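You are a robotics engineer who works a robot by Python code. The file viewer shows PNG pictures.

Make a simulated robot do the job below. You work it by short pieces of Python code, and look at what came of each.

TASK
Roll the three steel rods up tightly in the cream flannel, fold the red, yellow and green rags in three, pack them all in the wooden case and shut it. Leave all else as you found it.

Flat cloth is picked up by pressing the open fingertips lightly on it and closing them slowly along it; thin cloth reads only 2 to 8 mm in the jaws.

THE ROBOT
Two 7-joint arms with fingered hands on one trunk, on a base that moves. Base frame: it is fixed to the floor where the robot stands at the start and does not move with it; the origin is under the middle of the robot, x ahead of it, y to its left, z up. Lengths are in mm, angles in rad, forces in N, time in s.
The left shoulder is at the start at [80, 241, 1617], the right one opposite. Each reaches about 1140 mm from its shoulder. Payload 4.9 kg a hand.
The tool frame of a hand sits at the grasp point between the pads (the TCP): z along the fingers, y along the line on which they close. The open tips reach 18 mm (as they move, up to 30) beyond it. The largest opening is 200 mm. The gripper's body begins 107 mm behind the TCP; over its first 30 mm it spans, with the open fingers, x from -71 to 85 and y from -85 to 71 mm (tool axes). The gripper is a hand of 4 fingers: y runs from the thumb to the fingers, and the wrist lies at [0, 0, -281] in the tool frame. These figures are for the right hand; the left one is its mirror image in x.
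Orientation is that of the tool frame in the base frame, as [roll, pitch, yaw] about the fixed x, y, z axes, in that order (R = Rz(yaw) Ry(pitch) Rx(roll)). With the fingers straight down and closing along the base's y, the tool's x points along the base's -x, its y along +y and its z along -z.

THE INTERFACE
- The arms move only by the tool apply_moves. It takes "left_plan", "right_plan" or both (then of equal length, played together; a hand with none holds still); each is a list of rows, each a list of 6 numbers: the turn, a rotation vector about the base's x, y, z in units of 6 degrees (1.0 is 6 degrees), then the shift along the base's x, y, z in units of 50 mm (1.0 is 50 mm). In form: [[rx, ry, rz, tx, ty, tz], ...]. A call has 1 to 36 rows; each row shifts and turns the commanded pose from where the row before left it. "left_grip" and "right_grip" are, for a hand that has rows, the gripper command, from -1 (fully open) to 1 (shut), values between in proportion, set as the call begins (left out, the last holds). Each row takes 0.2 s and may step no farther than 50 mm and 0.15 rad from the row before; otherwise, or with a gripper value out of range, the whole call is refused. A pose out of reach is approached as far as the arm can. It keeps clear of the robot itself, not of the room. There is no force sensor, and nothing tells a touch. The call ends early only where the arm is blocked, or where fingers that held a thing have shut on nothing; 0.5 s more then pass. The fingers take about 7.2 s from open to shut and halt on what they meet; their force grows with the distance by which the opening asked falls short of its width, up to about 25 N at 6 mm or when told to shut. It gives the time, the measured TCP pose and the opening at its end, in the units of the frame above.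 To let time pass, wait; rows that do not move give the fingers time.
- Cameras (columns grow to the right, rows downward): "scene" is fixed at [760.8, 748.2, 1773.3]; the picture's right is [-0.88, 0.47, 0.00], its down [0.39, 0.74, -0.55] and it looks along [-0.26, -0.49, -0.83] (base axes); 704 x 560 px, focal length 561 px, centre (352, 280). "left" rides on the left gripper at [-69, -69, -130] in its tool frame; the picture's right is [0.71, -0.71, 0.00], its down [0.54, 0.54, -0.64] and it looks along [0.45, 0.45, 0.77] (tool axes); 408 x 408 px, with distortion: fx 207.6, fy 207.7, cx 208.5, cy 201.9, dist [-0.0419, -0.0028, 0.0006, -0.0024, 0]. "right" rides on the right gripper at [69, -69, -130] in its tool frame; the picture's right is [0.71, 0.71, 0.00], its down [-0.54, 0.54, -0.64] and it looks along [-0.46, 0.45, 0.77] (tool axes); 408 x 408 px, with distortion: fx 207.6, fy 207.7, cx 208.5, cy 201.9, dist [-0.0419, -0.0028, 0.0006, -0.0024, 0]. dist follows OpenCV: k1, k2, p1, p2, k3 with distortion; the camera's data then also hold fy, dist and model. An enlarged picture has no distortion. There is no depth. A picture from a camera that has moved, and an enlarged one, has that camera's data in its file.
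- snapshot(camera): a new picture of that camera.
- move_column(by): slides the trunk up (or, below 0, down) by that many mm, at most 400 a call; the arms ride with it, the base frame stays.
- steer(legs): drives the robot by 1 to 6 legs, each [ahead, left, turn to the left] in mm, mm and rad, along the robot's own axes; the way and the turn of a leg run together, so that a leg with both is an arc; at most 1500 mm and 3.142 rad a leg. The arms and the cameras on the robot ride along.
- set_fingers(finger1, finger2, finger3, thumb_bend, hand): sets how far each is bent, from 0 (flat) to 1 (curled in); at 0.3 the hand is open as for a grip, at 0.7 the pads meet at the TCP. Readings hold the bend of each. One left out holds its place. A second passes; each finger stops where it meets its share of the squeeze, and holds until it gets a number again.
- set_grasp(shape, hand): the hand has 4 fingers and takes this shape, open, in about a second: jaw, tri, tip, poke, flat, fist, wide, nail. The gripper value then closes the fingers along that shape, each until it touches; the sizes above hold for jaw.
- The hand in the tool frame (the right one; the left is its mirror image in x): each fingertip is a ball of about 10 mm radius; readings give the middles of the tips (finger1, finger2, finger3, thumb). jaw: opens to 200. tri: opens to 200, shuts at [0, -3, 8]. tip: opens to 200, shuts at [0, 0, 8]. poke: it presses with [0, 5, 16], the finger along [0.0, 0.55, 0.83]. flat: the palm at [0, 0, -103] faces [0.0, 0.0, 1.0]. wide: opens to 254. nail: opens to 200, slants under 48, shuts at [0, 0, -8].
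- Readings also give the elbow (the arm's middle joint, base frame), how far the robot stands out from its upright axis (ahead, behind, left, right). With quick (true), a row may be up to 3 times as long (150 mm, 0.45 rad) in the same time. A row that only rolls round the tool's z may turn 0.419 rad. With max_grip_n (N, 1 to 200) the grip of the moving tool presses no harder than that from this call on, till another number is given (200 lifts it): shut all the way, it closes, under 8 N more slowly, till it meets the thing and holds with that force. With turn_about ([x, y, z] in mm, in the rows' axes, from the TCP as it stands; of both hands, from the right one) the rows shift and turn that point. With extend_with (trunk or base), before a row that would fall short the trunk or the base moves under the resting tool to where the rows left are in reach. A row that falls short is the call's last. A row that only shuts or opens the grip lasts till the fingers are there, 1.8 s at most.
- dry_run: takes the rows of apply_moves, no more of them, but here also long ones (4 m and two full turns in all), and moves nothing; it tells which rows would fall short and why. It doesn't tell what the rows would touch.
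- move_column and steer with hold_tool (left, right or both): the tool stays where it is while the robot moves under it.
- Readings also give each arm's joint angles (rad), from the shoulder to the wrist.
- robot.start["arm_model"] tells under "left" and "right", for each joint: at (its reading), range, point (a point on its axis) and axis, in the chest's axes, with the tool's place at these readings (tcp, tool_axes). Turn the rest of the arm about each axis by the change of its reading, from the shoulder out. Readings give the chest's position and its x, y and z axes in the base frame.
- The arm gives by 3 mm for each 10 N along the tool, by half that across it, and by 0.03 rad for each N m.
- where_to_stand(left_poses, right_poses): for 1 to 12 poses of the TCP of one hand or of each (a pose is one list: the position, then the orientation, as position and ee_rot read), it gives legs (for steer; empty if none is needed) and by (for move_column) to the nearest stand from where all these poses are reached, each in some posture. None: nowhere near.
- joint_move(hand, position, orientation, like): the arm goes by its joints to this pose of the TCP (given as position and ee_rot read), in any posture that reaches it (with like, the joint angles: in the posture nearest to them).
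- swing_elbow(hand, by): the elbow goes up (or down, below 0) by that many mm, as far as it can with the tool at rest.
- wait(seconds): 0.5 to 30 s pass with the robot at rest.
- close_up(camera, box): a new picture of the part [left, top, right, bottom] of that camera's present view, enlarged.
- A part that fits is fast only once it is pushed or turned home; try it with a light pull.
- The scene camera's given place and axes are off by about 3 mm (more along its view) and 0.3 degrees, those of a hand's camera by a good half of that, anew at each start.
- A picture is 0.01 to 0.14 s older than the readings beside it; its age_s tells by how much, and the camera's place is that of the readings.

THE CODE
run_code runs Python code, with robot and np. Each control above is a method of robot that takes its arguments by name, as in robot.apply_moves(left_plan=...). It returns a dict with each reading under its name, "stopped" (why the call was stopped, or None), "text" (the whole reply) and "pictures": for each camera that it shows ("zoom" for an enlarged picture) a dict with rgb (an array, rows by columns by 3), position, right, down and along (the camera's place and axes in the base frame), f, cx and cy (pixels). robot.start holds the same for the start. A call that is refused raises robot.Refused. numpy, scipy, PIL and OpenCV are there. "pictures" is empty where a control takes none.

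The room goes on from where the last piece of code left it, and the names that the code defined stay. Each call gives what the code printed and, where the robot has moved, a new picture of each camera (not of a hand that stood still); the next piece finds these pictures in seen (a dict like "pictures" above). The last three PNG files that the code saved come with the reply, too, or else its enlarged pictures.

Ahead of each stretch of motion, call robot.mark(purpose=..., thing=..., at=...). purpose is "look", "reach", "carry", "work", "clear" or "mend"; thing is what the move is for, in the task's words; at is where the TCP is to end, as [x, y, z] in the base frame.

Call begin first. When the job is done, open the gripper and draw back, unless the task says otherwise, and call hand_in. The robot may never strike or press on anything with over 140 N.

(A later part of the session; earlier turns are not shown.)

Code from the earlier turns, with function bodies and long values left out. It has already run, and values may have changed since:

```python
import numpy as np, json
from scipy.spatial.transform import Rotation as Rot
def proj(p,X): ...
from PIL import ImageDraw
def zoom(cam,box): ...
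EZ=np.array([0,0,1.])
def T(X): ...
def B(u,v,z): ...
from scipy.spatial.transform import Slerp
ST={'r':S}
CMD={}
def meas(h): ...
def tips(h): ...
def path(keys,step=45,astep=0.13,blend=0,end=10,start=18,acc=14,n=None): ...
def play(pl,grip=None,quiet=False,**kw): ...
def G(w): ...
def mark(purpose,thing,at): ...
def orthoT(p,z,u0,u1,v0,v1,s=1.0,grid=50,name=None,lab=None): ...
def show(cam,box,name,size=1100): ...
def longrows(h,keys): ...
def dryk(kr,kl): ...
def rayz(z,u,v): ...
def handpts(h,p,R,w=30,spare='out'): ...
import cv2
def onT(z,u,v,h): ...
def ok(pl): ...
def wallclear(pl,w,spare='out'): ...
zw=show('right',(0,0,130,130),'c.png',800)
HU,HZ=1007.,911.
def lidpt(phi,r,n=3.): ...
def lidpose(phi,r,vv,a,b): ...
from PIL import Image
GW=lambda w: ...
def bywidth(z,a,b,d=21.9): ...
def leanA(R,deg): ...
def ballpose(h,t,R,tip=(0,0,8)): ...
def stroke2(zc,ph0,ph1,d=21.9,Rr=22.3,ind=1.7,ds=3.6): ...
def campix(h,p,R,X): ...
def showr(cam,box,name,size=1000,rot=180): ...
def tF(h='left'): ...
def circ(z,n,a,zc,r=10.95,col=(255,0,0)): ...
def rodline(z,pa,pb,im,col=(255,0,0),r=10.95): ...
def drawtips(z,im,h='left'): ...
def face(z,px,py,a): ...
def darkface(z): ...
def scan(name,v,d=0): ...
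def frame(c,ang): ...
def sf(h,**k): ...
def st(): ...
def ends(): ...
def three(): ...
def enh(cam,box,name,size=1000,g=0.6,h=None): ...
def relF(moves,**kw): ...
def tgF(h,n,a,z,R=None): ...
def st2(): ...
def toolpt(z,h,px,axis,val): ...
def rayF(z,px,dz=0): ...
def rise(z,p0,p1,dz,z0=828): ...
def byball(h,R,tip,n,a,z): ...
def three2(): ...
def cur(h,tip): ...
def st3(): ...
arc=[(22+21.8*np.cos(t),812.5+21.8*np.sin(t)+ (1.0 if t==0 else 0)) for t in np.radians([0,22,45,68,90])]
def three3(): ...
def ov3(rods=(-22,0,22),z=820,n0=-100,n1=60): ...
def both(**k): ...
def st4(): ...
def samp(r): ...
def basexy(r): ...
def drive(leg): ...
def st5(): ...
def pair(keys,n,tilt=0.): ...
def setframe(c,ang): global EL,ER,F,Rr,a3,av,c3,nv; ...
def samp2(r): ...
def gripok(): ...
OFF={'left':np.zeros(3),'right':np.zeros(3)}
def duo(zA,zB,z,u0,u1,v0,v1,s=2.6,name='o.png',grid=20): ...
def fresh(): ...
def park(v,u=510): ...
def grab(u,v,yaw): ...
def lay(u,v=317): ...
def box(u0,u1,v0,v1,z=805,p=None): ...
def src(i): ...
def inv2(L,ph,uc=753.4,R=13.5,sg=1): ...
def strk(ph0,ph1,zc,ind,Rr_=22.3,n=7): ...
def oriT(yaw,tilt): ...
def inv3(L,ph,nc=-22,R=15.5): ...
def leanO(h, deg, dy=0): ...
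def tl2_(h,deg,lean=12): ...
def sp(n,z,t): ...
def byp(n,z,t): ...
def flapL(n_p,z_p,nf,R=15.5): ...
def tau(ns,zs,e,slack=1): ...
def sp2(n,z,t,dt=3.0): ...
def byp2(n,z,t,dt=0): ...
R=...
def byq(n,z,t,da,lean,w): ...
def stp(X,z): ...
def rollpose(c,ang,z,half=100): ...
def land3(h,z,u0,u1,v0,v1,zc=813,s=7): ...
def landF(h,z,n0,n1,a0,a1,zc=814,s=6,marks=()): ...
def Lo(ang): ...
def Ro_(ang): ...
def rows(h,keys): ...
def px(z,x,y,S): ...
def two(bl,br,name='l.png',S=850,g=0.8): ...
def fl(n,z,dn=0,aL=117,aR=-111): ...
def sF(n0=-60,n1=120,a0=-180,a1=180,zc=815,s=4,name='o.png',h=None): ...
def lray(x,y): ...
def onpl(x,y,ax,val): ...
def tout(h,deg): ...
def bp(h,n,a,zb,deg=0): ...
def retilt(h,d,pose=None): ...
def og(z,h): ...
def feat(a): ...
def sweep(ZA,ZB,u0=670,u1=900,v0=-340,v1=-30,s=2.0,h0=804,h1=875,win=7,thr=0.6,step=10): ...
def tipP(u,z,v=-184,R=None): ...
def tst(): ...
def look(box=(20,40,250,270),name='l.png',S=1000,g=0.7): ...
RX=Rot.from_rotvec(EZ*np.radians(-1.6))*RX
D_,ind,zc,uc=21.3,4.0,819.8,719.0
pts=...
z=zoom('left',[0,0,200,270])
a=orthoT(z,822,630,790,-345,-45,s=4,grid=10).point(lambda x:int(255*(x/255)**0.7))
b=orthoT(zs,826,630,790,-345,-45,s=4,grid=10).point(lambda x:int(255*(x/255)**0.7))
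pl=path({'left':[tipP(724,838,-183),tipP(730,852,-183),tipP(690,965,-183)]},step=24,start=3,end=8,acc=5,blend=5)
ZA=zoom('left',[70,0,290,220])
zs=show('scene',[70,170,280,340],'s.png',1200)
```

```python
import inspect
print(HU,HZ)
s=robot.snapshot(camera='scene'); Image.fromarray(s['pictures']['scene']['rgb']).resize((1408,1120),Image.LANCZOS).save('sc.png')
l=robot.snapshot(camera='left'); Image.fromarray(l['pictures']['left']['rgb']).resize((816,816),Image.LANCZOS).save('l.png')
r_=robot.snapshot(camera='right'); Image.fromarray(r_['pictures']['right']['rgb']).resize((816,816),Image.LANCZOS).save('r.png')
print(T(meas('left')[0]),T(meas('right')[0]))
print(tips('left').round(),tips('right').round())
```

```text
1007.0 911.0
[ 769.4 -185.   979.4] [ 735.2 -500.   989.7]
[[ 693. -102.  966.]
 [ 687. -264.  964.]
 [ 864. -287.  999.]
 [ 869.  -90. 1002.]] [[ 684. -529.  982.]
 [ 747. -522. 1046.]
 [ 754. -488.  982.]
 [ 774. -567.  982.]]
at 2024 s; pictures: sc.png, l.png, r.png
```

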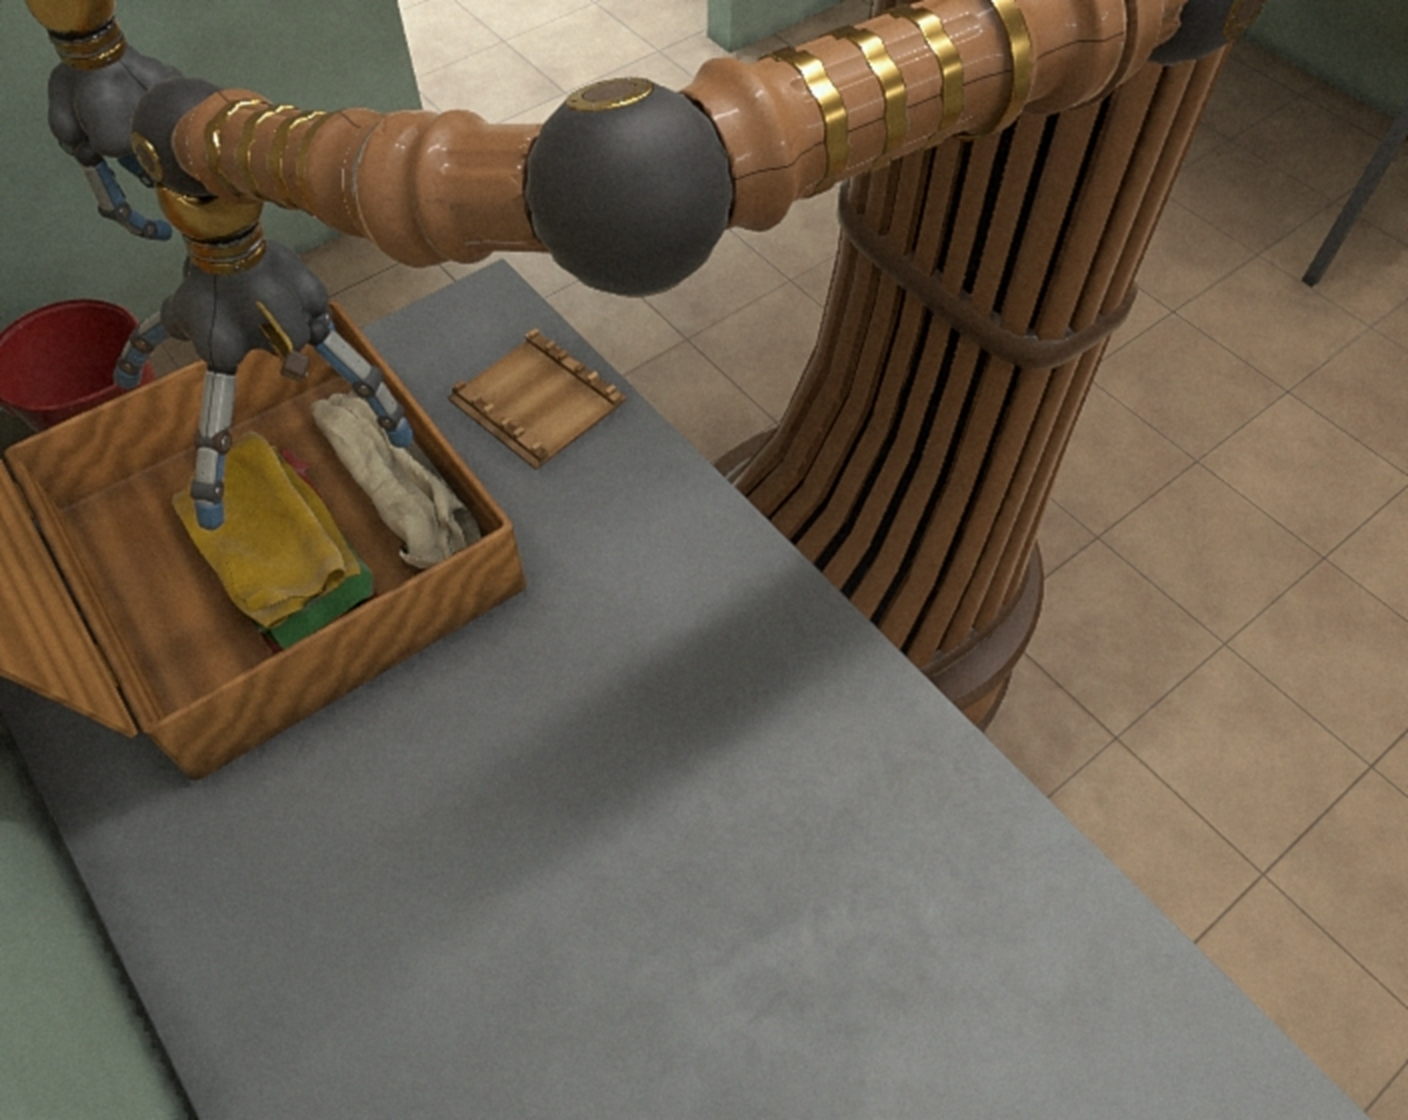

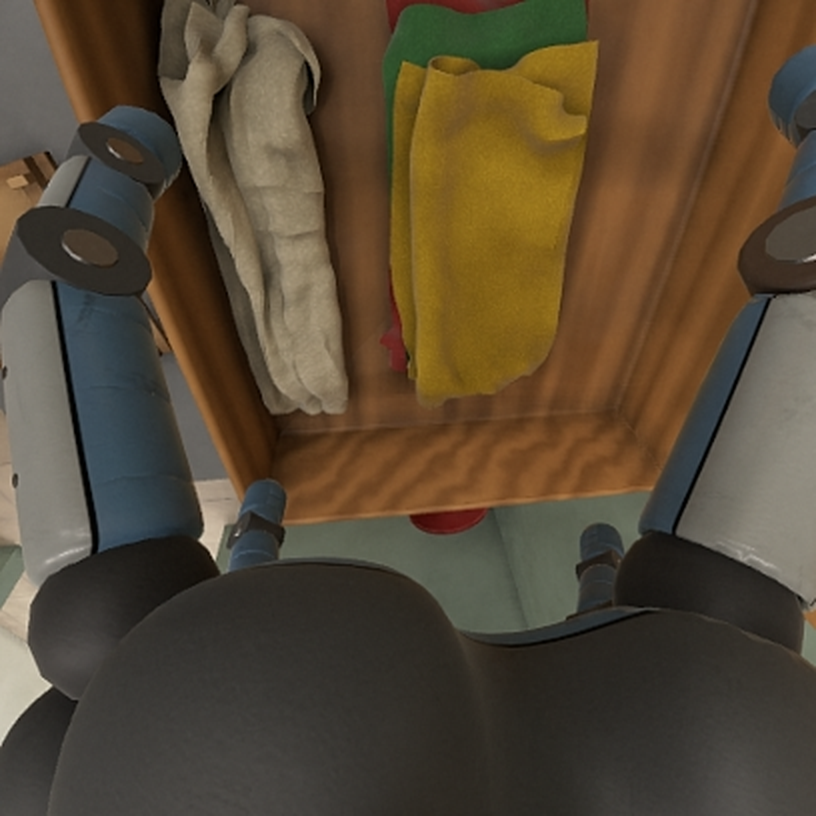

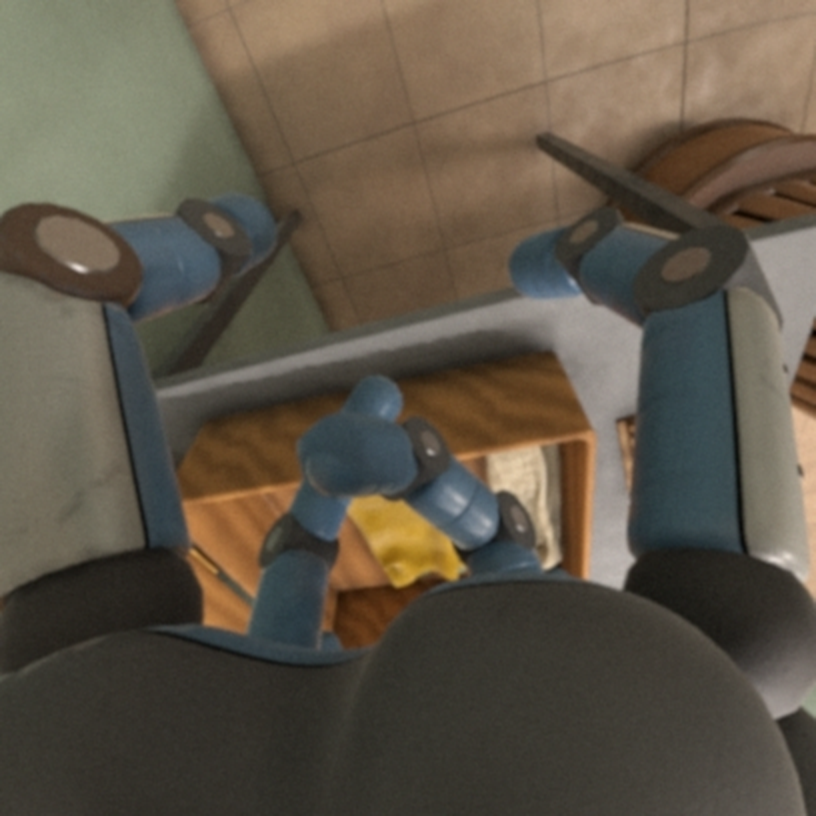

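```python
hits=[]
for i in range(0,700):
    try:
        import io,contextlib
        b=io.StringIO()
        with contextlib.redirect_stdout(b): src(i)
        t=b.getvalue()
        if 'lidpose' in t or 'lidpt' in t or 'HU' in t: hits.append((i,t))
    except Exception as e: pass
print([h[0] for h in hits])
for i,t in hits[:6]: print('-----',i); print(t[:3500])
```

```text
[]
at 2024 s; pictures: none, as the robot has not moved
```

```python
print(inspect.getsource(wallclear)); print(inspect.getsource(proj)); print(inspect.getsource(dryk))
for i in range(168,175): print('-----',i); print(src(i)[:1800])
z=zoom('scene',(0,170,230,400))
im=Image.fromarray(z['rgb']); print(im.size)
k=1200/im.size[0]; im=im.resize((1200,int(im.size[1]*k)),Image.LANCZOS).point(lambda x:int(255*(x/255)**0.75)); dr=ImageDraw.Draw(im)
def dl(a,b,c):
    P=proj(z,np.array([B(*a),B(*b)]))*k; dr.line([tuple(P[0]),tuple(P[1])],fill=c,width=1)
for n,c in ((0,(0,255,255)),(6,(255,0,255))):
    a=lidpt(102.6,0,n)[0]+[0,3,0]; b=lidpt(102.6,360,n)[0]+[0,3,0]; dl(a,b,c)
im.save('a.png')
```

```text
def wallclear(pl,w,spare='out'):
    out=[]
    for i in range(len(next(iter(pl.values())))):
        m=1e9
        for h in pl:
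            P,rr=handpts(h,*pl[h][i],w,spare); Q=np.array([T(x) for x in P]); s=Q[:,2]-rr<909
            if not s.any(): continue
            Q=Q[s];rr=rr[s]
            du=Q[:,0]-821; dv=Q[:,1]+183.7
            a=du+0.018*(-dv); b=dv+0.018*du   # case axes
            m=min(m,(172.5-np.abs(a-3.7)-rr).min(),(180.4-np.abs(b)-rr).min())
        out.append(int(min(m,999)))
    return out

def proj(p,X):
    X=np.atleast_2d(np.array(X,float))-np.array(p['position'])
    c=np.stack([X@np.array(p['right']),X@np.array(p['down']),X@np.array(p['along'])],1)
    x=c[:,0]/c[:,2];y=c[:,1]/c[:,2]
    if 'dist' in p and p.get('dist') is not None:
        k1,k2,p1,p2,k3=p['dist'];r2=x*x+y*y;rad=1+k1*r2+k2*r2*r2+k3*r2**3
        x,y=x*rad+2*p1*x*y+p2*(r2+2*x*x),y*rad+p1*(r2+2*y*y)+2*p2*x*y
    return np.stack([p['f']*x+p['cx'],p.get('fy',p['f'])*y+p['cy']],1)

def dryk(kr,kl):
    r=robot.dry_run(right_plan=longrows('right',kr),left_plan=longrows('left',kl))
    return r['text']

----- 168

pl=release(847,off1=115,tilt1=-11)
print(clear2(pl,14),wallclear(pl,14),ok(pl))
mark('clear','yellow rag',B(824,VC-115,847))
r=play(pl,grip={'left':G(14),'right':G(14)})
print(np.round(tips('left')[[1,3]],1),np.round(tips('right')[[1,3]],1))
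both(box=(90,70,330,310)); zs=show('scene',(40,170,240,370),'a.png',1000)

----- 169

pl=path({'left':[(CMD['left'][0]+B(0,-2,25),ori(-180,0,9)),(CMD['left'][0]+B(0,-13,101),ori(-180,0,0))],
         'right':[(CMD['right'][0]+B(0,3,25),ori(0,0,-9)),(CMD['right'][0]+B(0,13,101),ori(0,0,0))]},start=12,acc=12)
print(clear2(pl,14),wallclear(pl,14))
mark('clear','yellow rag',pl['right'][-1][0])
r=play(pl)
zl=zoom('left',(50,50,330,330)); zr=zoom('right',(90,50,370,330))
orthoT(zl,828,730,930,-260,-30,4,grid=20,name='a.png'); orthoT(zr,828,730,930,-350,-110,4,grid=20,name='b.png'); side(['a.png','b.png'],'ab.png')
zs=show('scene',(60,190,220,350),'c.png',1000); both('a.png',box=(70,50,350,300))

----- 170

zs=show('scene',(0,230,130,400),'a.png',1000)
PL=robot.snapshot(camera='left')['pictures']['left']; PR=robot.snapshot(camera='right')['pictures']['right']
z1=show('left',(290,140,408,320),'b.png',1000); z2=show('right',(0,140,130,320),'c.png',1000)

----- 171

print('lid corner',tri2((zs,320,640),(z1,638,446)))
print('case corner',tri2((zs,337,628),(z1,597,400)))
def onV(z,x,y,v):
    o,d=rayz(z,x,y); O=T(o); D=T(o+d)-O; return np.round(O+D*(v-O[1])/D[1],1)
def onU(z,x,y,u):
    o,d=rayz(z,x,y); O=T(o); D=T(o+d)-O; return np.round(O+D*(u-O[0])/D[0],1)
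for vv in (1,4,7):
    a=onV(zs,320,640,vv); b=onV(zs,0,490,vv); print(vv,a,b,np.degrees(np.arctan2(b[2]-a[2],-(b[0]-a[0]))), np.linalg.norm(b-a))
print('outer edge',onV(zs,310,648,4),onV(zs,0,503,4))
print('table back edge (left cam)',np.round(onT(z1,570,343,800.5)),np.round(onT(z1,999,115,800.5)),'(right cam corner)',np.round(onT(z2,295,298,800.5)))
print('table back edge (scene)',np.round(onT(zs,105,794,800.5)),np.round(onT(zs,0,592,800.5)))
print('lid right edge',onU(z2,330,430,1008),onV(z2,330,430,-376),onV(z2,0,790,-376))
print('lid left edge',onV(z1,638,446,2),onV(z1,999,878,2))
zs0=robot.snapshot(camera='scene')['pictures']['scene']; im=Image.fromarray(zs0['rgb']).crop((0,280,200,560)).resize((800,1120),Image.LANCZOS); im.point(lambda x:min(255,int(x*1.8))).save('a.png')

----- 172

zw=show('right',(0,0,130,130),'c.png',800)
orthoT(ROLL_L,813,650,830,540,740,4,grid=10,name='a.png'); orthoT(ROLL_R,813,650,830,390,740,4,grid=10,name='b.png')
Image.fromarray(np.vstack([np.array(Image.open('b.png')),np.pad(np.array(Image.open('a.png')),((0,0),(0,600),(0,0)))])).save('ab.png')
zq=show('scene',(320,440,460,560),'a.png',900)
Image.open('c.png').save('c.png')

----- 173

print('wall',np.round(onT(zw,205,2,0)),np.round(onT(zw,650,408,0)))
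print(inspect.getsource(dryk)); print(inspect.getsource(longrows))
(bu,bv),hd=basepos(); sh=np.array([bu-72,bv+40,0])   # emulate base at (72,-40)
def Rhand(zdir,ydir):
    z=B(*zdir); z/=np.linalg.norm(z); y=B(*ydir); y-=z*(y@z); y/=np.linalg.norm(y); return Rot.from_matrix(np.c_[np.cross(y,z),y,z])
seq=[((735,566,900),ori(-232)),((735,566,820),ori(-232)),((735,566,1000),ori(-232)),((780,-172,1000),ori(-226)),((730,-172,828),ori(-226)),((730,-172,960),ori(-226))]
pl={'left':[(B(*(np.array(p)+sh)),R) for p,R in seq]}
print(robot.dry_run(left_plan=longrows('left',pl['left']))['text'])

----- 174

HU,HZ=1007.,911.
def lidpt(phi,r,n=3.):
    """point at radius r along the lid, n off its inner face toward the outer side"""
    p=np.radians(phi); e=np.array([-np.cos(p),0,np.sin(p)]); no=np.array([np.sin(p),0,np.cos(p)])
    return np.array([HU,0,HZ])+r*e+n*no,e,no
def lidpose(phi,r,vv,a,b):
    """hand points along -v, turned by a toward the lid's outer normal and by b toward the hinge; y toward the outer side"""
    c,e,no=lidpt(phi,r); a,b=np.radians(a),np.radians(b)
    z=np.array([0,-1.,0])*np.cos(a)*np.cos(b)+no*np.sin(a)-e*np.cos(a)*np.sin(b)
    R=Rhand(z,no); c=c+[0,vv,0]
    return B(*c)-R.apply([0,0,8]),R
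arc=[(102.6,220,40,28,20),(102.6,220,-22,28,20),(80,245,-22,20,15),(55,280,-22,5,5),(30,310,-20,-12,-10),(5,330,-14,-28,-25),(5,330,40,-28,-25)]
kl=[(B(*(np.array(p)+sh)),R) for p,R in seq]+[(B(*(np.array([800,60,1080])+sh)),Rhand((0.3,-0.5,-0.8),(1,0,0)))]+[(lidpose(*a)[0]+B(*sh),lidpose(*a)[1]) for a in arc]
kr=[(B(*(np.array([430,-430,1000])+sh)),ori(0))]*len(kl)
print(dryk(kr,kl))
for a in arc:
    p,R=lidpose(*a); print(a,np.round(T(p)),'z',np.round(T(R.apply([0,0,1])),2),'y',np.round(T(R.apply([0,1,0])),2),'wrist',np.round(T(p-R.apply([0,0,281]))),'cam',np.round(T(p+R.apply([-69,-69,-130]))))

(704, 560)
at 2024 s; pictures: a.png
```

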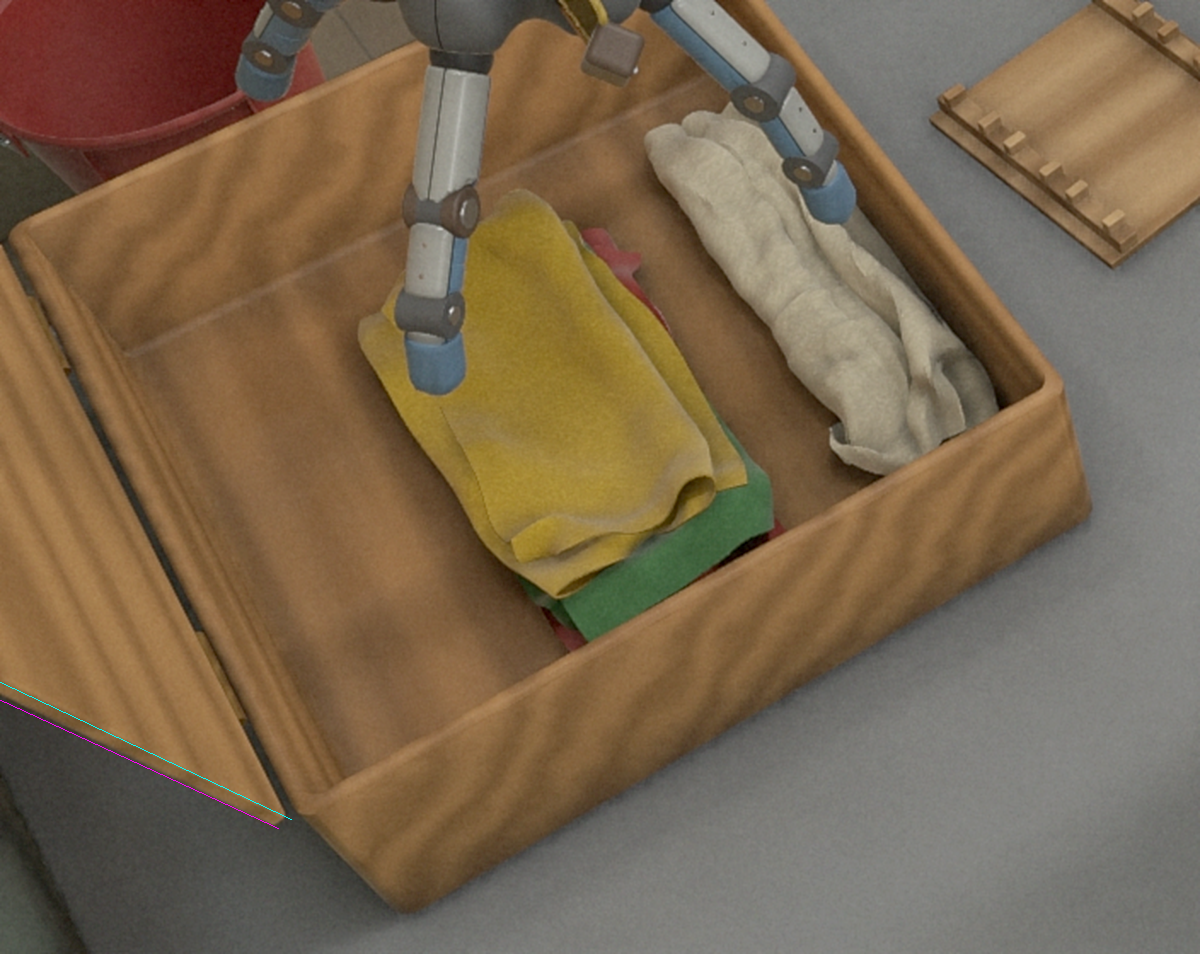

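```python
print('old wall',np.round(onT(zw,205,2,0)),np.round(onT(zw,650,408,0))) if 'zw' in globals() else None
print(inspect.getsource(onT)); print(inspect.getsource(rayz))
PR=r_['pictures']['right']
def onP(p,x,y,z):
    import cv2
    K=np.array([[p['f'],0,p['cx']],[0,p.get('fy',p['f']),p['cy']],[0,0,1]])
    q=cv2.undistortPoints(np.array([[[x,y]]],float),K,np.array(p.get('dist') or [0,0,0,0,0],float))[0,0]
    d=np.array(p['along'])+q[0]*np.array(p['right'])+q[1]*np.array(p['down']); o=np.array(p['position'])
    return T(o+d*(z-o[2])/d[2])
print('wall foot',onP(PR,175/2,5/2,0),onP(PR,328/2,328/2,0))
print('table right edge',onP(PR,160/2,385/2,801),onP(PR,500/2,293/2,801))
PS=s['pictures']['scene']
print('table back edge',onP(PS,195/2,1110/2,801),onP(PS,55/2,830/2,801))
arc=[(102.6,220,40,28,20),(102.6,220,-22,28,20),(80,245,-22,20,15),(55,280,-22,5,5),(30,310,-20,-12,-10),(5,330,-14,-28,-25),(5,330,40,-28,-25)]
for a in arc:
    p,R=lidpose(*a); print(a,np.round(T(p)),'z',np.round(T(R.apply([0,0,1])),2),'y',np.round(T(R.apply([0,1,0])),2),'wrist',np.round(T(p-R.apply([0,0,281]))),'cam',np.round(T(p+R.apply([-69,-69,-130]))))
R=CMD['left'][1]; print('now z',T(R.apply([0,0,1])).round(2),'y',T(R.apply([0,1,0])).round(2),'x',T(R.apply([1,0,0])).round(2))
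print(ST['r']['left_joint angles'])
for j in robot.start['arm_model']['left']['joints'] if 'joints' in robot.start['arm_model']['left'] else robot.start['arm_model']['left'].items(): print(j)
```

```text
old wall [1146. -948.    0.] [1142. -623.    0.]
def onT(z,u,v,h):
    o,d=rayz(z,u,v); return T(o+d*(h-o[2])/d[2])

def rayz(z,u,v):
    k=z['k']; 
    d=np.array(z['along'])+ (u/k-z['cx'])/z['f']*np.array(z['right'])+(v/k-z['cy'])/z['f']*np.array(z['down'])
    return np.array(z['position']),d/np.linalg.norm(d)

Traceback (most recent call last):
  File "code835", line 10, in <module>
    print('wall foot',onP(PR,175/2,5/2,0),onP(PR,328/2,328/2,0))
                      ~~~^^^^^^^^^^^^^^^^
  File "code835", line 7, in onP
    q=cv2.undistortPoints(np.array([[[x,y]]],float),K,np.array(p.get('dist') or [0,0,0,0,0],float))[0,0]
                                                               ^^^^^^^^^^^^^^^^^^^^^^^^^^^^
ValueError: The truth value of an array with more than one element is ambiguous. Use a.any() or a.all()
at 2024 s; pictures: none, as the robot has not moved
```

```python
def onP(p,x,y,z):
    K=np.array([[p['f'],0,p['cx']],[0,p.get('fy',p['f']),p['cy']],[0,0,1]])
    D=p.get('dist'); D=np.zeros(5) if D is None else np.array(D,float)
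    q=cv2.undistortPoints(np.array([[[x,y]]],float),K,D)[0,0]
    d=np.array(p['along'])+q[0]*np.array(p['right'])+q[1]*np.array(p['down']); o=np.array(p['position'])
    return T(o+d*(z-o[2])/d[2])
print('wall foot',onP(PR,175/2,5/2,0),onP(PR,328/2,328/2,0))
print('table right edge',onP(PR,160/2,385/2,801),onP(PR,500/2,293/2,801))
PS=s['pictures']['scene']
print('table back edge',onP(PS,195/2,1110/2,801),onP(PS,55/2,830/2,801))
arc=[(102.6,220,40,28,20),(102.6,220,-22,28,20),(80,245,-22,20,15),(55,280,-22,5,5),(30,310,-20,-12,-10),(5,330,-14,-28,-25),(5,330,40,-28,-25)]
for a in arc:
    p,R=lidpose(*a); print(a,np.round(T(p)),'z',np.round(T(R.apply([0,0,1])),2),'y',np.round(T(R.apply([0,1,0])),2),'wrist',np.round(T(p-R.apply([0,0,281]))),'cam',np.round(T(p+R.apply([-69,-69,-130]))))
R=CMD['left'][1]; print('now z',T(R.apply([0,0,1])).round(2),'y',T(R.apply([0,1,0])).round(2),'x',T(R.apply([1,0,0])).round(2))
print(ST['r']['left_joint angles'])
print(robot.start['arm_model']['left'])
```

```text
wall foot [1148.9 -832.9    0. ] [1135.7  -53.3    0. ]
table right edge [1014.9 -425.4  801. ] [ 681.3 -434.   801. ]
table back edge [1115.5  260.   801. ] [1120.5  -31.6  801. ]
(102.6, 220, 40, 28, 20) [1055.   47. 1128.] z [ 0.4 -0.8 -0.4] y [ 0.9  0.4 -0. ] wrist [ 945.  280. 1240.] cam [ 956.  100. 1246.]
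(102.6, 220, -22, 28, 20) [1055.  -15. 1128.] z [ 0.4 -0.8 -0.4] y [ 0.9  0.4 -0. ] wrist [ 945.  218. 1240.] cam [ 956.   38. 1246.]
(80, 245, -22, 20, 15) [ 964.  -15. 1154.] z [ 0.4 -0.9 -0.2] y [0.9 0.3 0.2] wrist [ 858.  240. 1205.] cam [ 841.   63. 1226.]
(55, 280, -22, 5, 5) [ 848.  -14. 1142.] z [ 0.1 -1.  -0. ] y [0.8 0.1 0.6] wrist [ 814.  265. 1148.] cam [ 737.  103. 1161.]
(30, 310, -20, -12, -10) [ 742.  -12. 1069.] z [-0.2 -1.  -0.1] y [ 0.5 -0.2  0.9] wrist [ 813.  258. 1096.] cam [ 684.  139. 1056.]
(5, 330, -14, -28, -25) [682.  -8. 946.] z [-0.4 -0.8 -0.4] y [-0.1 -0.4  0.9] wrist [ 798.  217. 1069.] cam [681. 155. 946.]
(5, 330, 40, -28, -25) [682.  46. 946.] z [-0.4 -0.8 -0.4] y [-0.1 -0.4  0.9] wrist [ 798.  271. 1069.] cam [681. 209. 946.]
now z [ 0.1  0.  -1. ] y [-0.7 -0.7 -0.1] x [ 0.7 -0.7  0.1]
[0.068, 1.655, -1.899, 1.431, 1.59, -1.241, -1.016]
{'at': [-1.2617, -0.78435, 1.12347, 2.13297, 0.69586, -1.68791, 1.95669], 'range': [[-1.8675, 1.8675], [-1.15192, 2.16421], [-2.56563, 2.56563], [0.03491, 2.56563], [-2.86234, 2.86234], [-2.00713, 2.00713], [-3.00197, 3.00197]], 'point': [[74.8, 241.1, 110.7], [75.1, 241.1, 0.4], [46.6, 331.3, -94.7], [19.4, 541.2, -329.0], [154.5, 515.1, -344.5], [412.6, 410.3, -310.4], [413.0, 410.2, -380.4]], 'axis': [[-0.003, 0.0001, 1.0], [-0.9526, -0.3042, -0.0029], [0.2127, -0.6728, 0.7086], [-0.2161, -0.7396, -0.6374], [-0.9197, 0.3734, -0.1215], [-0.376, -0.9266, -0.0015], [-0.005, 0.0004, 1.0]], 'slides': [False, False, False, False, False, False, False], 'tcp': [414.1, 410.2, -591.1], 'tool_axes': [[-1.0, -0.0003, -0.005], [-0.0003, 1.0, -0.0004], [0.005, -0.0004, -1.0]]}
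at 2024 s; pictures: none, as the robot has not moved
```

```python
import re
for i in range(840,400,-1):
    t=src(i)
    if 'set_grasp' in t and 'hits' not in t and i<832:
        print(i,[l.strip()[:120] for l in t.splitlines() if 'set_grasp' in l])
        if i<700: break
def lidX(phi,r,vv,a,b,roll=135):
    p,R=lidpose(phi,r,vv,a,b); c=p+R.apply([0,0,8]); R=R*Rot.from_rotvec([0,0,np.radians(roll)])
    return c-R.apply([0,0,8]),R
def jawpts(p,R,w,m=-1):
    P=[]
    def seg(a,b,r0,r1,n=8):
        for t in np.linspace(0,1,n): P.append(list(np.array(a)*(1-t)+np.array(b)*t)+[r0+(r1-r0)*t])
    t=w/2+10; k=50+0.33*w if w<60 else 70+0.2*(w-60)
    for d in ((1,0),(-1,0),(0,1),(0,-1)):
        d=np.array(d); seg((*(d*t),8),(*(d*k),-53),10,13); seg((*(d*k),-53),(*(d*50),-120),14,14); seg((*(d*42),-125),(*(d*42),-150),28,28,2)
    seg((0,0,-140),(0,0,-281),52,52,7); seg((m*69,-69,-130),(m*40,-40,-215),22,22,4)
    P=np.array(P); return np.array([T(x) for x in p+R.apply(P[:,:3])]),P[:,3]
def boxd(Q,lo,hi):
    d=np.maximum(np.maximum(lo-Q,Q-hi),0); return np.linalg.norm(d,axis=1)
def toC(Q):
    du=Q[:,0]-1007; dv=Q[:,1]-3
    return np.c_[1007+du-0.018*dv,3+dv+0.018*du,Q[:,2]]
def clr(p,R,w,phi):
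    Q,rr=jawpts(p,R,w); C=toC(Q); c,e,no=lidpt(phi,0,0); D=C-c
    L=np.c_[D@e,C[:,1],D@no]
    dl=boxd(L,np.array([0,-375,0]),np.array([366,3,7]))-rr
    side=L[:,2]>3.5
    return dict(lid_out=round(dl[side].min(),1) if side.any() else None,lid_in=round(dl[~side].min(),1) if (~side).any() else None,wall=int((1135-Q[:,0]-rr).min()),case=round((boxd(C,np.array([642,-375,801]),np.array([1007,3,908]))-rr).min(),1))
for roll in (45,135,-45,-135):
    p,R=lidX(102.6,220,45,20,15,roll); print(roll,'angle from now',np.degrees((R*CMD['left'][1].inv()).magnitude()).round(),'cam',T(p+R.apply([-69,-69,-130])).round())
Q,rr=handpts('right',*meas('right'),83); print('right hand max v',max(T(q)[1]+r for q,r in zip(Q,rr)))
```

```text
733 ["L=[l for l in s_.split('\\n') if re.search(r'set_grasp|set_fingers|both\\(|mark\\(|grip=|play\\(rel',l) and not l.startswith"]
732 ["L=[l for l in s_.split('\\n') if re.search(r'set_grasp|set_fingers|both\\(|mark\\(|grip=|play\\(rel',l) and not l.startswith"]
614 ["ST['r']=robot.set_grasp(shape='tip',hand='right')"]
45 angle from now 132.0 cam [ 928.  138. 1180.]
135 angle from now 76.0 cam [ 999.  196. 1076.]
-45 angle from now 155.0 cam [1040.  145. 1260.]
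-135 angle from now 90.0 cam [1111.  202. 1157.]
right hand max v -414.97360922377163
at 2024 s; pictures: none, as the robot has not moved
```

```python
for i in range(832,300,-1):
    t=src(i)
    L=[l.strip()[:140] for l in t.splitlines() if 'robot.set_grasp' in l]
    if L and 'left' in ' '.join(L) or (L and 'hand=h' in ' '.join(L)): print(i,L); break
def arcpose(phi,r0=220,r1=315,a0=20,a1=-20,b0=15,b1=-15,v0=-28,v1=-16,pe=4.6):
    t=(102.6-phi)/(102.6-pe)
    vv=v0+(v1-v0)*t
    r=r0+(r1-r0)*t
    return (phi,r,vv+0.018*r*np.cos(np.radians(phi)),a0+(a1-a0)*t,b0+(b1-b0)*t)
W=50
phis=np.linspace(102.6,4.6,11)
A=[arcpose(p) for p in phis]
pre=lidX(102.6,220,50,20,15)
R0=CMD['left'][1]
sl=Slerp([0,1],Rot.concatenate([R0,pre[1]]))
keys=[(B(820,-60,1060),sl(0.4)),(B(930,70,1110),sl(0.85)),pre]+[lidX(*a) for a in A]
print(robot.dry_run(left_plan=longrows('left',keys))['text'])
for a in A:
    p,R=lidX(*a); print(np.round(a,1),T(p).round(),'wrist',T(p-R.apply([0,0,281])).round(),clr(p,R,W,a[0]))
```

```text
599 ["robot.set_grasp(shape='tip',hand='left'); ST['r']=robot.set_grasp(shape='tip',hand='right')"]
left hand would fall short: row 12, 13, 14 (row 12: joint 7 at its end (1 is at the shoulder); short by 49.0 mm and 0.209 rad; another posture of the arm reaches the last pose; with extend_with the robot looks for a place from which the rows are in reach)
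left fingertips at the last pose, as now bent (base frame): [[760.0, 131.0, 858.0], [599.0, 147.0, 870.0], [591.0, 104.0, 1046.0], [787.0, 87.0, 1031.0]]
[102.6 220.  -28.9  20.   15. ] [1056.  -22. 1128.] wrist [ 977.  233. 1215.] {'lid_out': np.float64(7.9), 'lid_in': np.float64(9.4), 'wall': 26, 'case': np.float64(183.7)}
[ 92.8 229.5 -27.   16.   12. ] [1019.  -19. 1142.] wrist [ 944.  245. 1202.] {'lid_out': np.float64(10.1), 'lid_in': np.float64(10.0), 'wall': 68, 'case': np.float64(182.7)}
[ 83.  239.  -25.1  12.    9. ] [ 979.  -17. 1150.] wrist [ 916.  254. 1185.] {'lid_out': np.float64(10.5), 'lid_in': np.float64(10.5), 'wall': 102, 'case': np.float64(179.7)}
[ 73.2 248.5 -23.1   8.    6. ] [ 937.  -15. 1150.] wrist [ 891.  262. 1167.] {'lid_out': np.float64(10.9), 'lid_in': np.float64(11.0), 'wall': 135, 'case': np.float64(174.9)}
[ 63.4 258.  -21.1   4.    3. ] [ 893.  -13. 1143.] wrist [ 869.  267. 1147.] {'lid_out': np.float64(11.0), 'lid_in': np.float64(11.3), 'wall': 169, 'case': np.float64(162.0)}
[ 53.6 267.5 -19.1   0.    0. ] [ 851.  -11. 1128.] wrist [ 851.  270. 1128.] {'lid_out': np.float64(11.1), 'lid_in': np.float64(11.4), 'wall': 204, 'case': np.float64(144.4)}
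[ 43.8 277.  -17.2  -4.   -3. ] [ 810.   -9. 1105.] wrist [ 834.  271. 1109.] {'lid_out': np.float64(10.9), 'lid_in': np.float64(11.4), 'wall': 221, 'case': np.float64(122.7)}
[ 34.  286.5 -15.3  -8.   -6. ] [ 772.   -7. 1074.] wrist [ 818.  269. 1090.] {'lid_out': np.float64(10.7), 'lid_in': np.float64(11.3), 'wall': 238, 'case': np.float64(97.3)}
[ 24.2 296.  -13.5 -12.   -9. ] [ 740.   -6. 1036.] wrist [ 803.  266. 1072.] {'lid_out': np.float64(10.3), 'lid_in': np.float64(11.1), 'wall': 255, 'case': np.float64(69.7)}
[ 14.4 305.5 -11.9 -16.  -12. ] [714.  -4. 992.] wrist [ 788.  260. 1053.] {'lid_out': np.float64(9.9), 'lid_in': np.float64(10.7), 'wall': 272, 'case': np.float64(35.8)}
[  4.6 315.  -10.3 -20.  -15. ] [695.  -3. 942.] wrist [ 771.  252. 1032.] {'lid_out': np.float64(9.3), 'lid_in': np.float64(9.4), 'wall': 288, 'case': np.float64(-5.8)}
at 2024 s; pictures: scene
```

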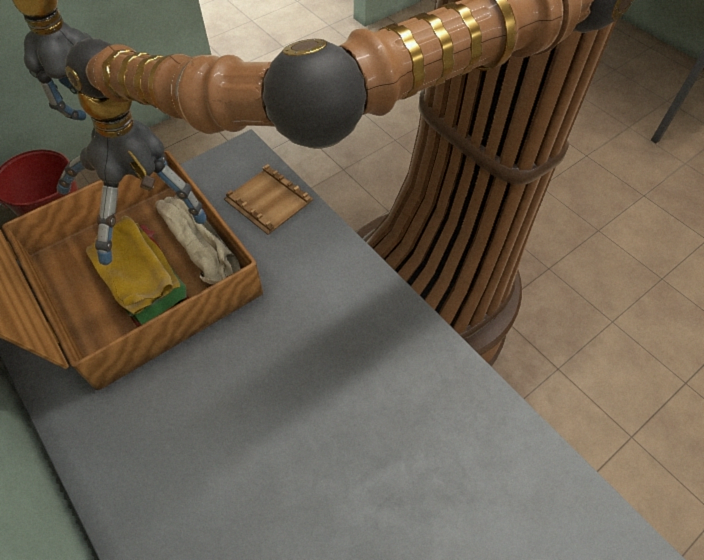

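```python
def mk(roll,**kw):
    A=[arcpose(p,**kw) for p in np.linspace(102.6,kw.get('pe',4.6),11)]
    a=A[0]; pre=lidX(a[0],a[1],50,a[3],a[4],roll)
    sl=Slerp([0,1],Rot.concatenate([R0,pre[1]]))
    e=A[-1]
    keys=[(B(820,-60,1060),sl(0.4)),(B(930,70,1110),sl(0.85)),pre]+[lidX(*a,roll) for a in A]+[lidX(e[0],e[1],50,e[3],e[4],roll)]
    return A,keys
for roll in (45,-135):
    for kw in (dict(pe=5.6),dict(pe=5.6,b0=20,b1=-25,a0=25,a1=-25)):
        A,keys=mk(roll,**kw); print(roll,kw,robot.dry_run(left_plan=longrows('left',keys))['text'].split('\n')[0])
for kw in (dict(pe=5.6,b1=10),dict(pe=5.6,b1=-35),dict(pe=5.6,b1=0,a1=-35),dict(pe=5.6,b1=-20,a1=-40)):
    A,keys=mk(135,**kw); print(135,kw,robot.dry_run(left_plan=longrows('left',keys))['text'].split('\n')[0])
```

```text
45 {'pe': 5.6} every row is in reach
45 {'pe': 5.6, 'b0': 20, 'b1': -25, 'a0': 25, 'a1': -25} every row is in reach
-135 {'pe': 5.6} left hand would fall short: row 3, 4, 5, 6, 7, 8, 9, 10, 11, 12, 13, 14, 15 (row 3: joint 7 at its end (1 is at the shoulder); short by 109.0 mm and 0.209 rad; another posture of the arm reaches the last pose; with extend_with the robot looks for a place from which the rows are in reach)
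-135 {'pe': 5.6, 'b0': 20, 'b1': -25, 'a0': 25, 'a1': -25} left hand would fall short: row 3, 4, 5, 6, 7, 8, 9, 10, 11, 12, 13, 14, 15 (row 3: joint 7 at its end (1 is at the shoulder); short by 85.0 mm and 0.14 rad; another posture of the arm reaches the last pose; with extend_with the robot looks for a place from which the rows are in reach)
135 {'pe': 5.6, 'b1': 10} left hand would fall short: row 13, 14, 15 (row 13: joint 7 at its end (1 is at the shoulder); short by 35.0 mm and 0.122 rad; another posture of the arm reaches the last pose; with extend_with the robot looks for a place from which the rows are in reach)
135 {'pe': 5.6, 'b1': -35} left hand would fall short: row 11, 12, 13, 14, 15 (row 11: joint 7 at its end (1 is at the shoulder); short by 33.0 mm and 0.14 rad; another posture of the arm reaches the last pose; with extend_with the robot looks for a place from which the rows are in reach)
135 {'pe': 5.6, 'b1': 0, 'a1': -35} left hand would fall short: row 13, 14, 15 (row 13: joint 7 at its end (1 is at the shoulder); short by 46.0 mm and 0.175 rad; another posture of the arm reaches the last pose; with extend_with the robot looks for a place from which the rows are in reach)
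135 {'pe': 5.6, 'b1': -20, 'a1': -40} left hand would fall short: row 11, 12, 13, 14, 15 (row 11: joint 7 at its end (1 is at the shoulder); short by 7.0 mm and 0.035 rad; another posture of the arm reaches the last pose; with extend_with the robot looks for a place from which the rows are in reach)
at 2024 s; pictures: scene
```

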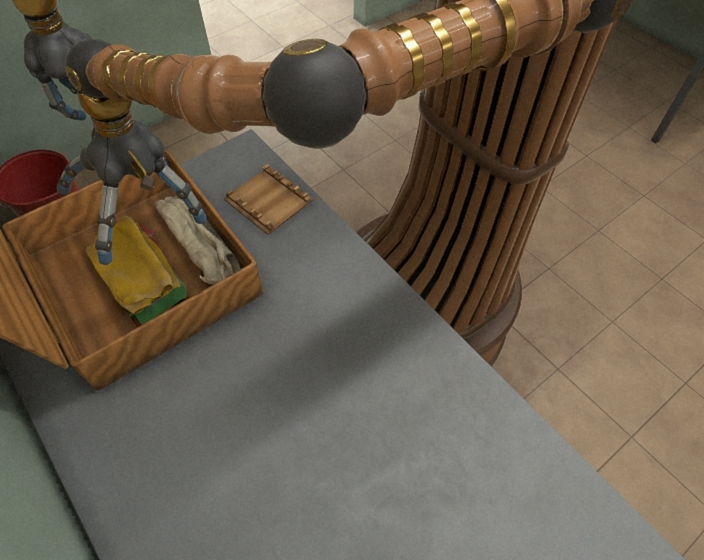

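```python
ROLL=45; W=46
KW=dict(pe=5.6,a0=20,a1=-20,b0=15,b1=-15)
a=arcpose(102.6,**KW); pre=lidX(a[0],a[1],45,a[3],a[4],ROLL)
sl=Slerp([0,1],Rot.concatenate([CMD['left'][1],pre[1]]))
OFF['left']=np.zeros(3)
plA=path({'left':[(B(820,-50,1060),sl(0.4)),(B(950,75,1115),sl(0.8)),pre]},step=30,astep=0.115,blend=40,start=14,acc=8,end=8)
print(len(plA['left']),ok(plA))
for i,(p,R) in enumerate(plA['left']):
    w=max(W,200-27.8*0.2*i); print(i,int(w),T(p).round(),clr(p,R,w,102.6))
```

```text
23 True
0 200 [ 774. -179.  983.] {'lid_out': None, 'lid_in': np.float64(151.7), 'wall': 272, 'case': np.float64(49.7)}
1 194 [ 778. -167.  990.] {'lid_out': None, 'lid_in': np.float64(147.2), 'wall': 265, 'case': np.float64(56.7)}
2 188 [ 784. -151. 1000.] {'lid_out': None, 'lid_in': np.float64(140.9), 'wall': 256, 'case': np.float64(65.4)}
3 183 [ 790. -134. 1010.] {'lid_out': None, 'lid_in': np.float64(135.2), 'wall': 248, 'case': np.float64(67.9)}
4 177 [ 796. -118. 1020.] {'lid_out': None, 'lid_in': np.float64(130.3), 'wall': 238, 'case': np.float64(71.0)}
5 172 [ 802. -101. 1029.] {'lid_out': None, 'lid_in': np.float64(126.0), 'wall': 228, 'case': np.float64(74.7)}
6 166 [ 808.  -85. 1039.] {'lid_out': None, 'lid_in': np.float64(122.2), 'wall': 219, 'case': np.float64(79.2)}
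7 161 [ 815.  -69. 1049.] {'lid_out': None, 'lid_in': np.float64(118.1), 'wall': 211, 'case': np.float64(84.2)}
8 155 [ 824.  -53. 1057.] {'lid_out': None, 'lid_in': np.float64(111.7), 'wall': 202, 'case': np.float64(90.2)}
9 149 [ 836.  -37. 1065.] {'lid_out': None, 'lid_in': np.float64(101.9), 'wall': 190, 'case': np.float64(97.1)}
10 144 [ 850.  -22. 1072.] {'lid_out': None, 'lid_in': np.float64(90.9), 'wall': 178, 'case': np.float64(104.6)}
11 138 [ 865.   -7. 1079.] {'lid_out': None, 'lid_in': np.float64(83.3), 'wall': 166, 'case': np.float64(112.8)}
12 133 [ 881.    8. 1086.] {'lid_out': None, 'lid_in': np.float64(75.9), 'wall': 154, 'case': np.float64(121.8)}
13 127 [ 896.   23. 1092.] {'lid_out': None, 'lid_in': np.float64(70.7), 'wall': 143, 'case': np.float64(131.5)}
14 122 [ 912.   38. 1099.] {'lid_out': None, 'lid_in': np.float64(70.5), 'wall': 133, 'case': np.float64(141.7)}
15 116 [ 929.   51. 1105.] {'lid_out': None, 'lid_in': np.float64(73.3), 'wall': 123, 'case': np.float64(151.8)}
16 111 [ 947.   61. 1111.] {'lid_out': None, 'lid_in': np.float64(67.5), 'wall': 112, 'case': np.float64(160.4)}
17 105 [ 967.   65. 1116.] {'lid_out': None, 'lid_in': np.float64(53.1), 'wall': 99, 'case': np.float64(166.4)}
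18 99 [ 991.   65. 1119.] {'lid_out': None, 'lid_in': np.float64(40.7), 'wall': 82, 'case': np.float64(170.3)}
19 94 [1015.   61. 1123.] {'lid_out': np.float64(64.6), 'lid_in': np.float64(35.2), 'wall': 57, 'case': np.float64(173.7)}
20 88 [1035.   57. 1125.] {'lid_out': np.float64(37.2), 'lid_in': np.float64(50.4), 'wall': 38, 'case': np.float64(177.1)}
21 83 [1049.   54. 1127.] {'lid_out': np.float64(41.4), 'lid_in': np.float64(34.9), 'wall': 26, 'case': np.float64(180.3)}
22 77 [1056.   52. 1128.] {'lid_out': np.float64(43.8), 'lid_in': np.float64(27.1), 'wall': 20, 'case': np.float64(183.0)}
at 2024 s; pictures: scene
```

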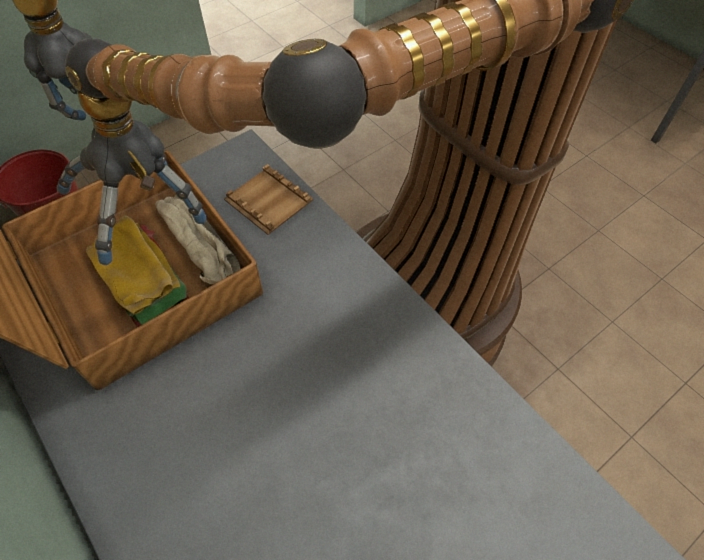

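```python
KW=dict(pe=5.6,r0=210,a0=22,a1=-20,b0=15,b1=-15)
a=arcpose(102.6,**KW); pre=lidX(a[0],a[1],42,a[3],a[4],ROLL); pre=(pre[0]+B(-6,0,0),pre[1])
sl=Slerp([0,1],Rot.concatenate([CMD['left'][1],pre[1]]))
plA=path({'left':[(B(825,-50,1055),sl(0.4)),(B(950,72,1108),sl(0.8)),pre]},step=27,astep=0.104,blend=40,start=14,acc=6,end=7)
print(len(plA['left']),ok(plA),clr(*plA['left'][-1],65,102.6))
mark('reach','lid of the wooden case',pre[0])
ST['r']=robot.set_grasp(shape='jaw',hand='left')
r=play(plA,grip={'left':G(W)})
print(tips('left').round(1))
zl=look((0,0,408,408),'l.png',1100,0.75)
```

```text
25 True {'lid_out': np.float64(36.8), 'lid_in': np.float64(27.4), 'wall': 33, 'case': np.float64(175.9)}
left t=2030.6 T [1045.5   50.9 1118.4] err [-1.7  1.7  0.6] rot err 0.3 w 44.9 jaw bend [0.61, 0.61, 0.61, 0.61] q [0.539, 1.292, -1.363, 0.852, 2.431, -0.96, -0.49]
[[1031.1   28.9 1140. ]
 [1074.1   46.2 1135.6]
 [1065.2   58.  1092.1]
 [1022.8   41.9 1097.1]]
at 2031 s; pictures: scene, left, l.png
```

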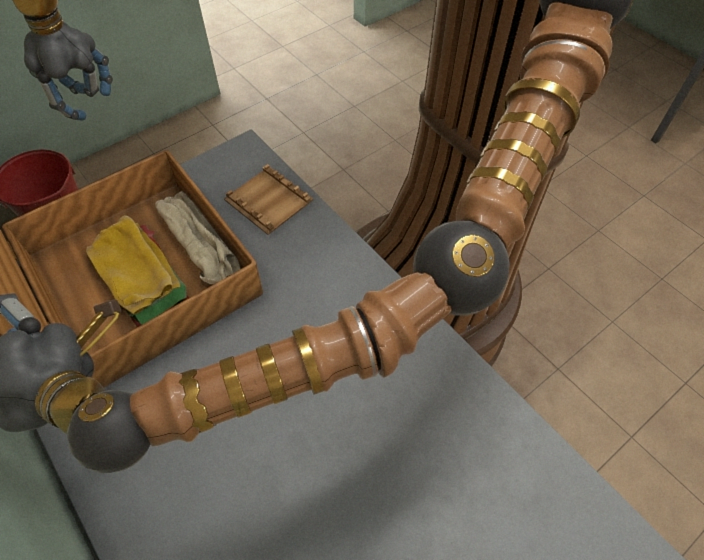

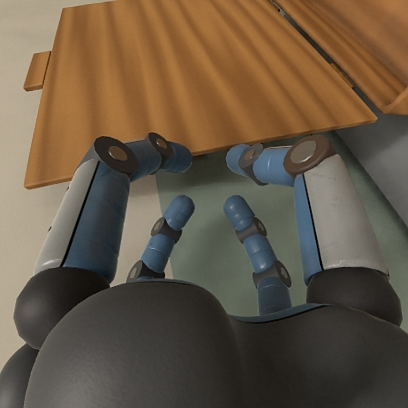

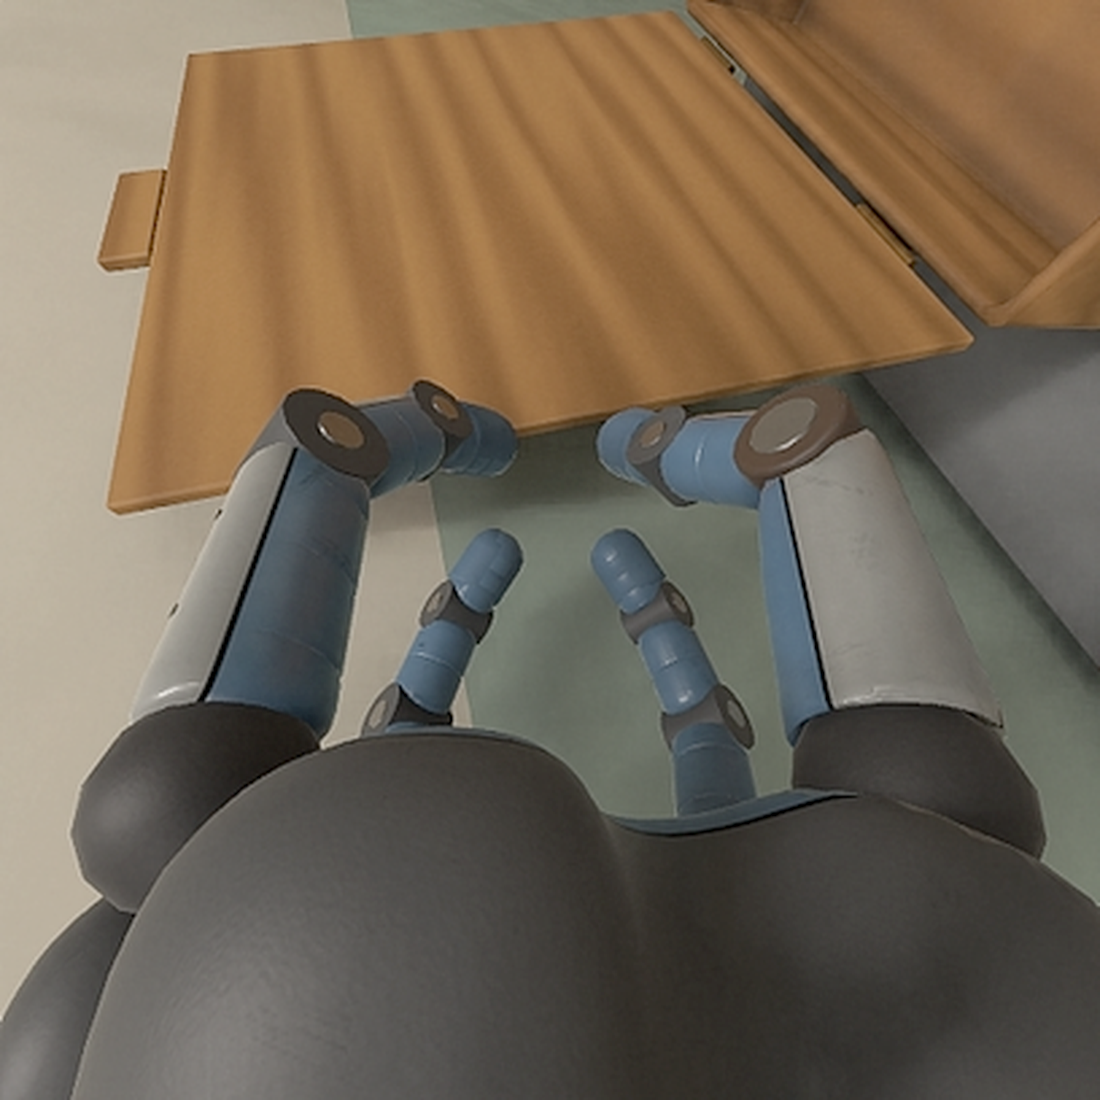

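```python
from scipy.optimize import least_squares
k=1100/zl['rgb'].shape[1]
obs={'LT':(108,503),'RT':(190,56),'RB':(681,11),'LB':(972,337)}
def lp(phi,r,vv,n=0,hu=HU,hz=HZ,vl=3,yaw=0.018):
    p=np.radians(phi); x=-np.cos(p)*r+np.sin(p)*n; z=np.sin(p)*r+np.cos(p)*n
    return B(hu+x+yaw*vv,vl+vv-yaw*x,hz+z)
def res(x):
    phi,L,Wd,hu,hz,vl=x
    P=np.array([lp(phi,L,0,0,hu,hz,vl),lp(phi,L,-Wd,0,hu,hz,vl),lp(phi,0,-Wd,0,hu,hz,vl),lp(phi,0,0,0,hu,hz,vl)])
    return np.r_[(proj(zl,P)*k-np.array(list(obs.values()))).ravel(),(Wd-378)*1.0,(hz-911)*0.5,(hu-1007)*0.3,(vl-3)*0.5]
so=least_squares(res,[102.6,364,378,1007,911,3]); print(so.x.round(1),so.fun.round(1))
im=Image.open('l.png').convert('RGB'); dr=ImageDraw.Draw(im)
P=proj(zl,np.array([lp(102.6,364,0),lp(102.6,364,-378),lp(102.6,0,-378),lp(102.6,0,0),lp(102.6,364,0)]))*k
dr.line([tuple(x) for x in P],fill=(0,255,255)); im.save('l.png')
```

```text
[ 101.9  363.7  377.3 1013.3  910.    -1.1] [ 0.9 -0.4 -1.8  0.2 -4.8  2.5  2.9 -0.8 -0.7 -0.5  1.9 -2. ]
at 2031 s; pictures: l.png
```

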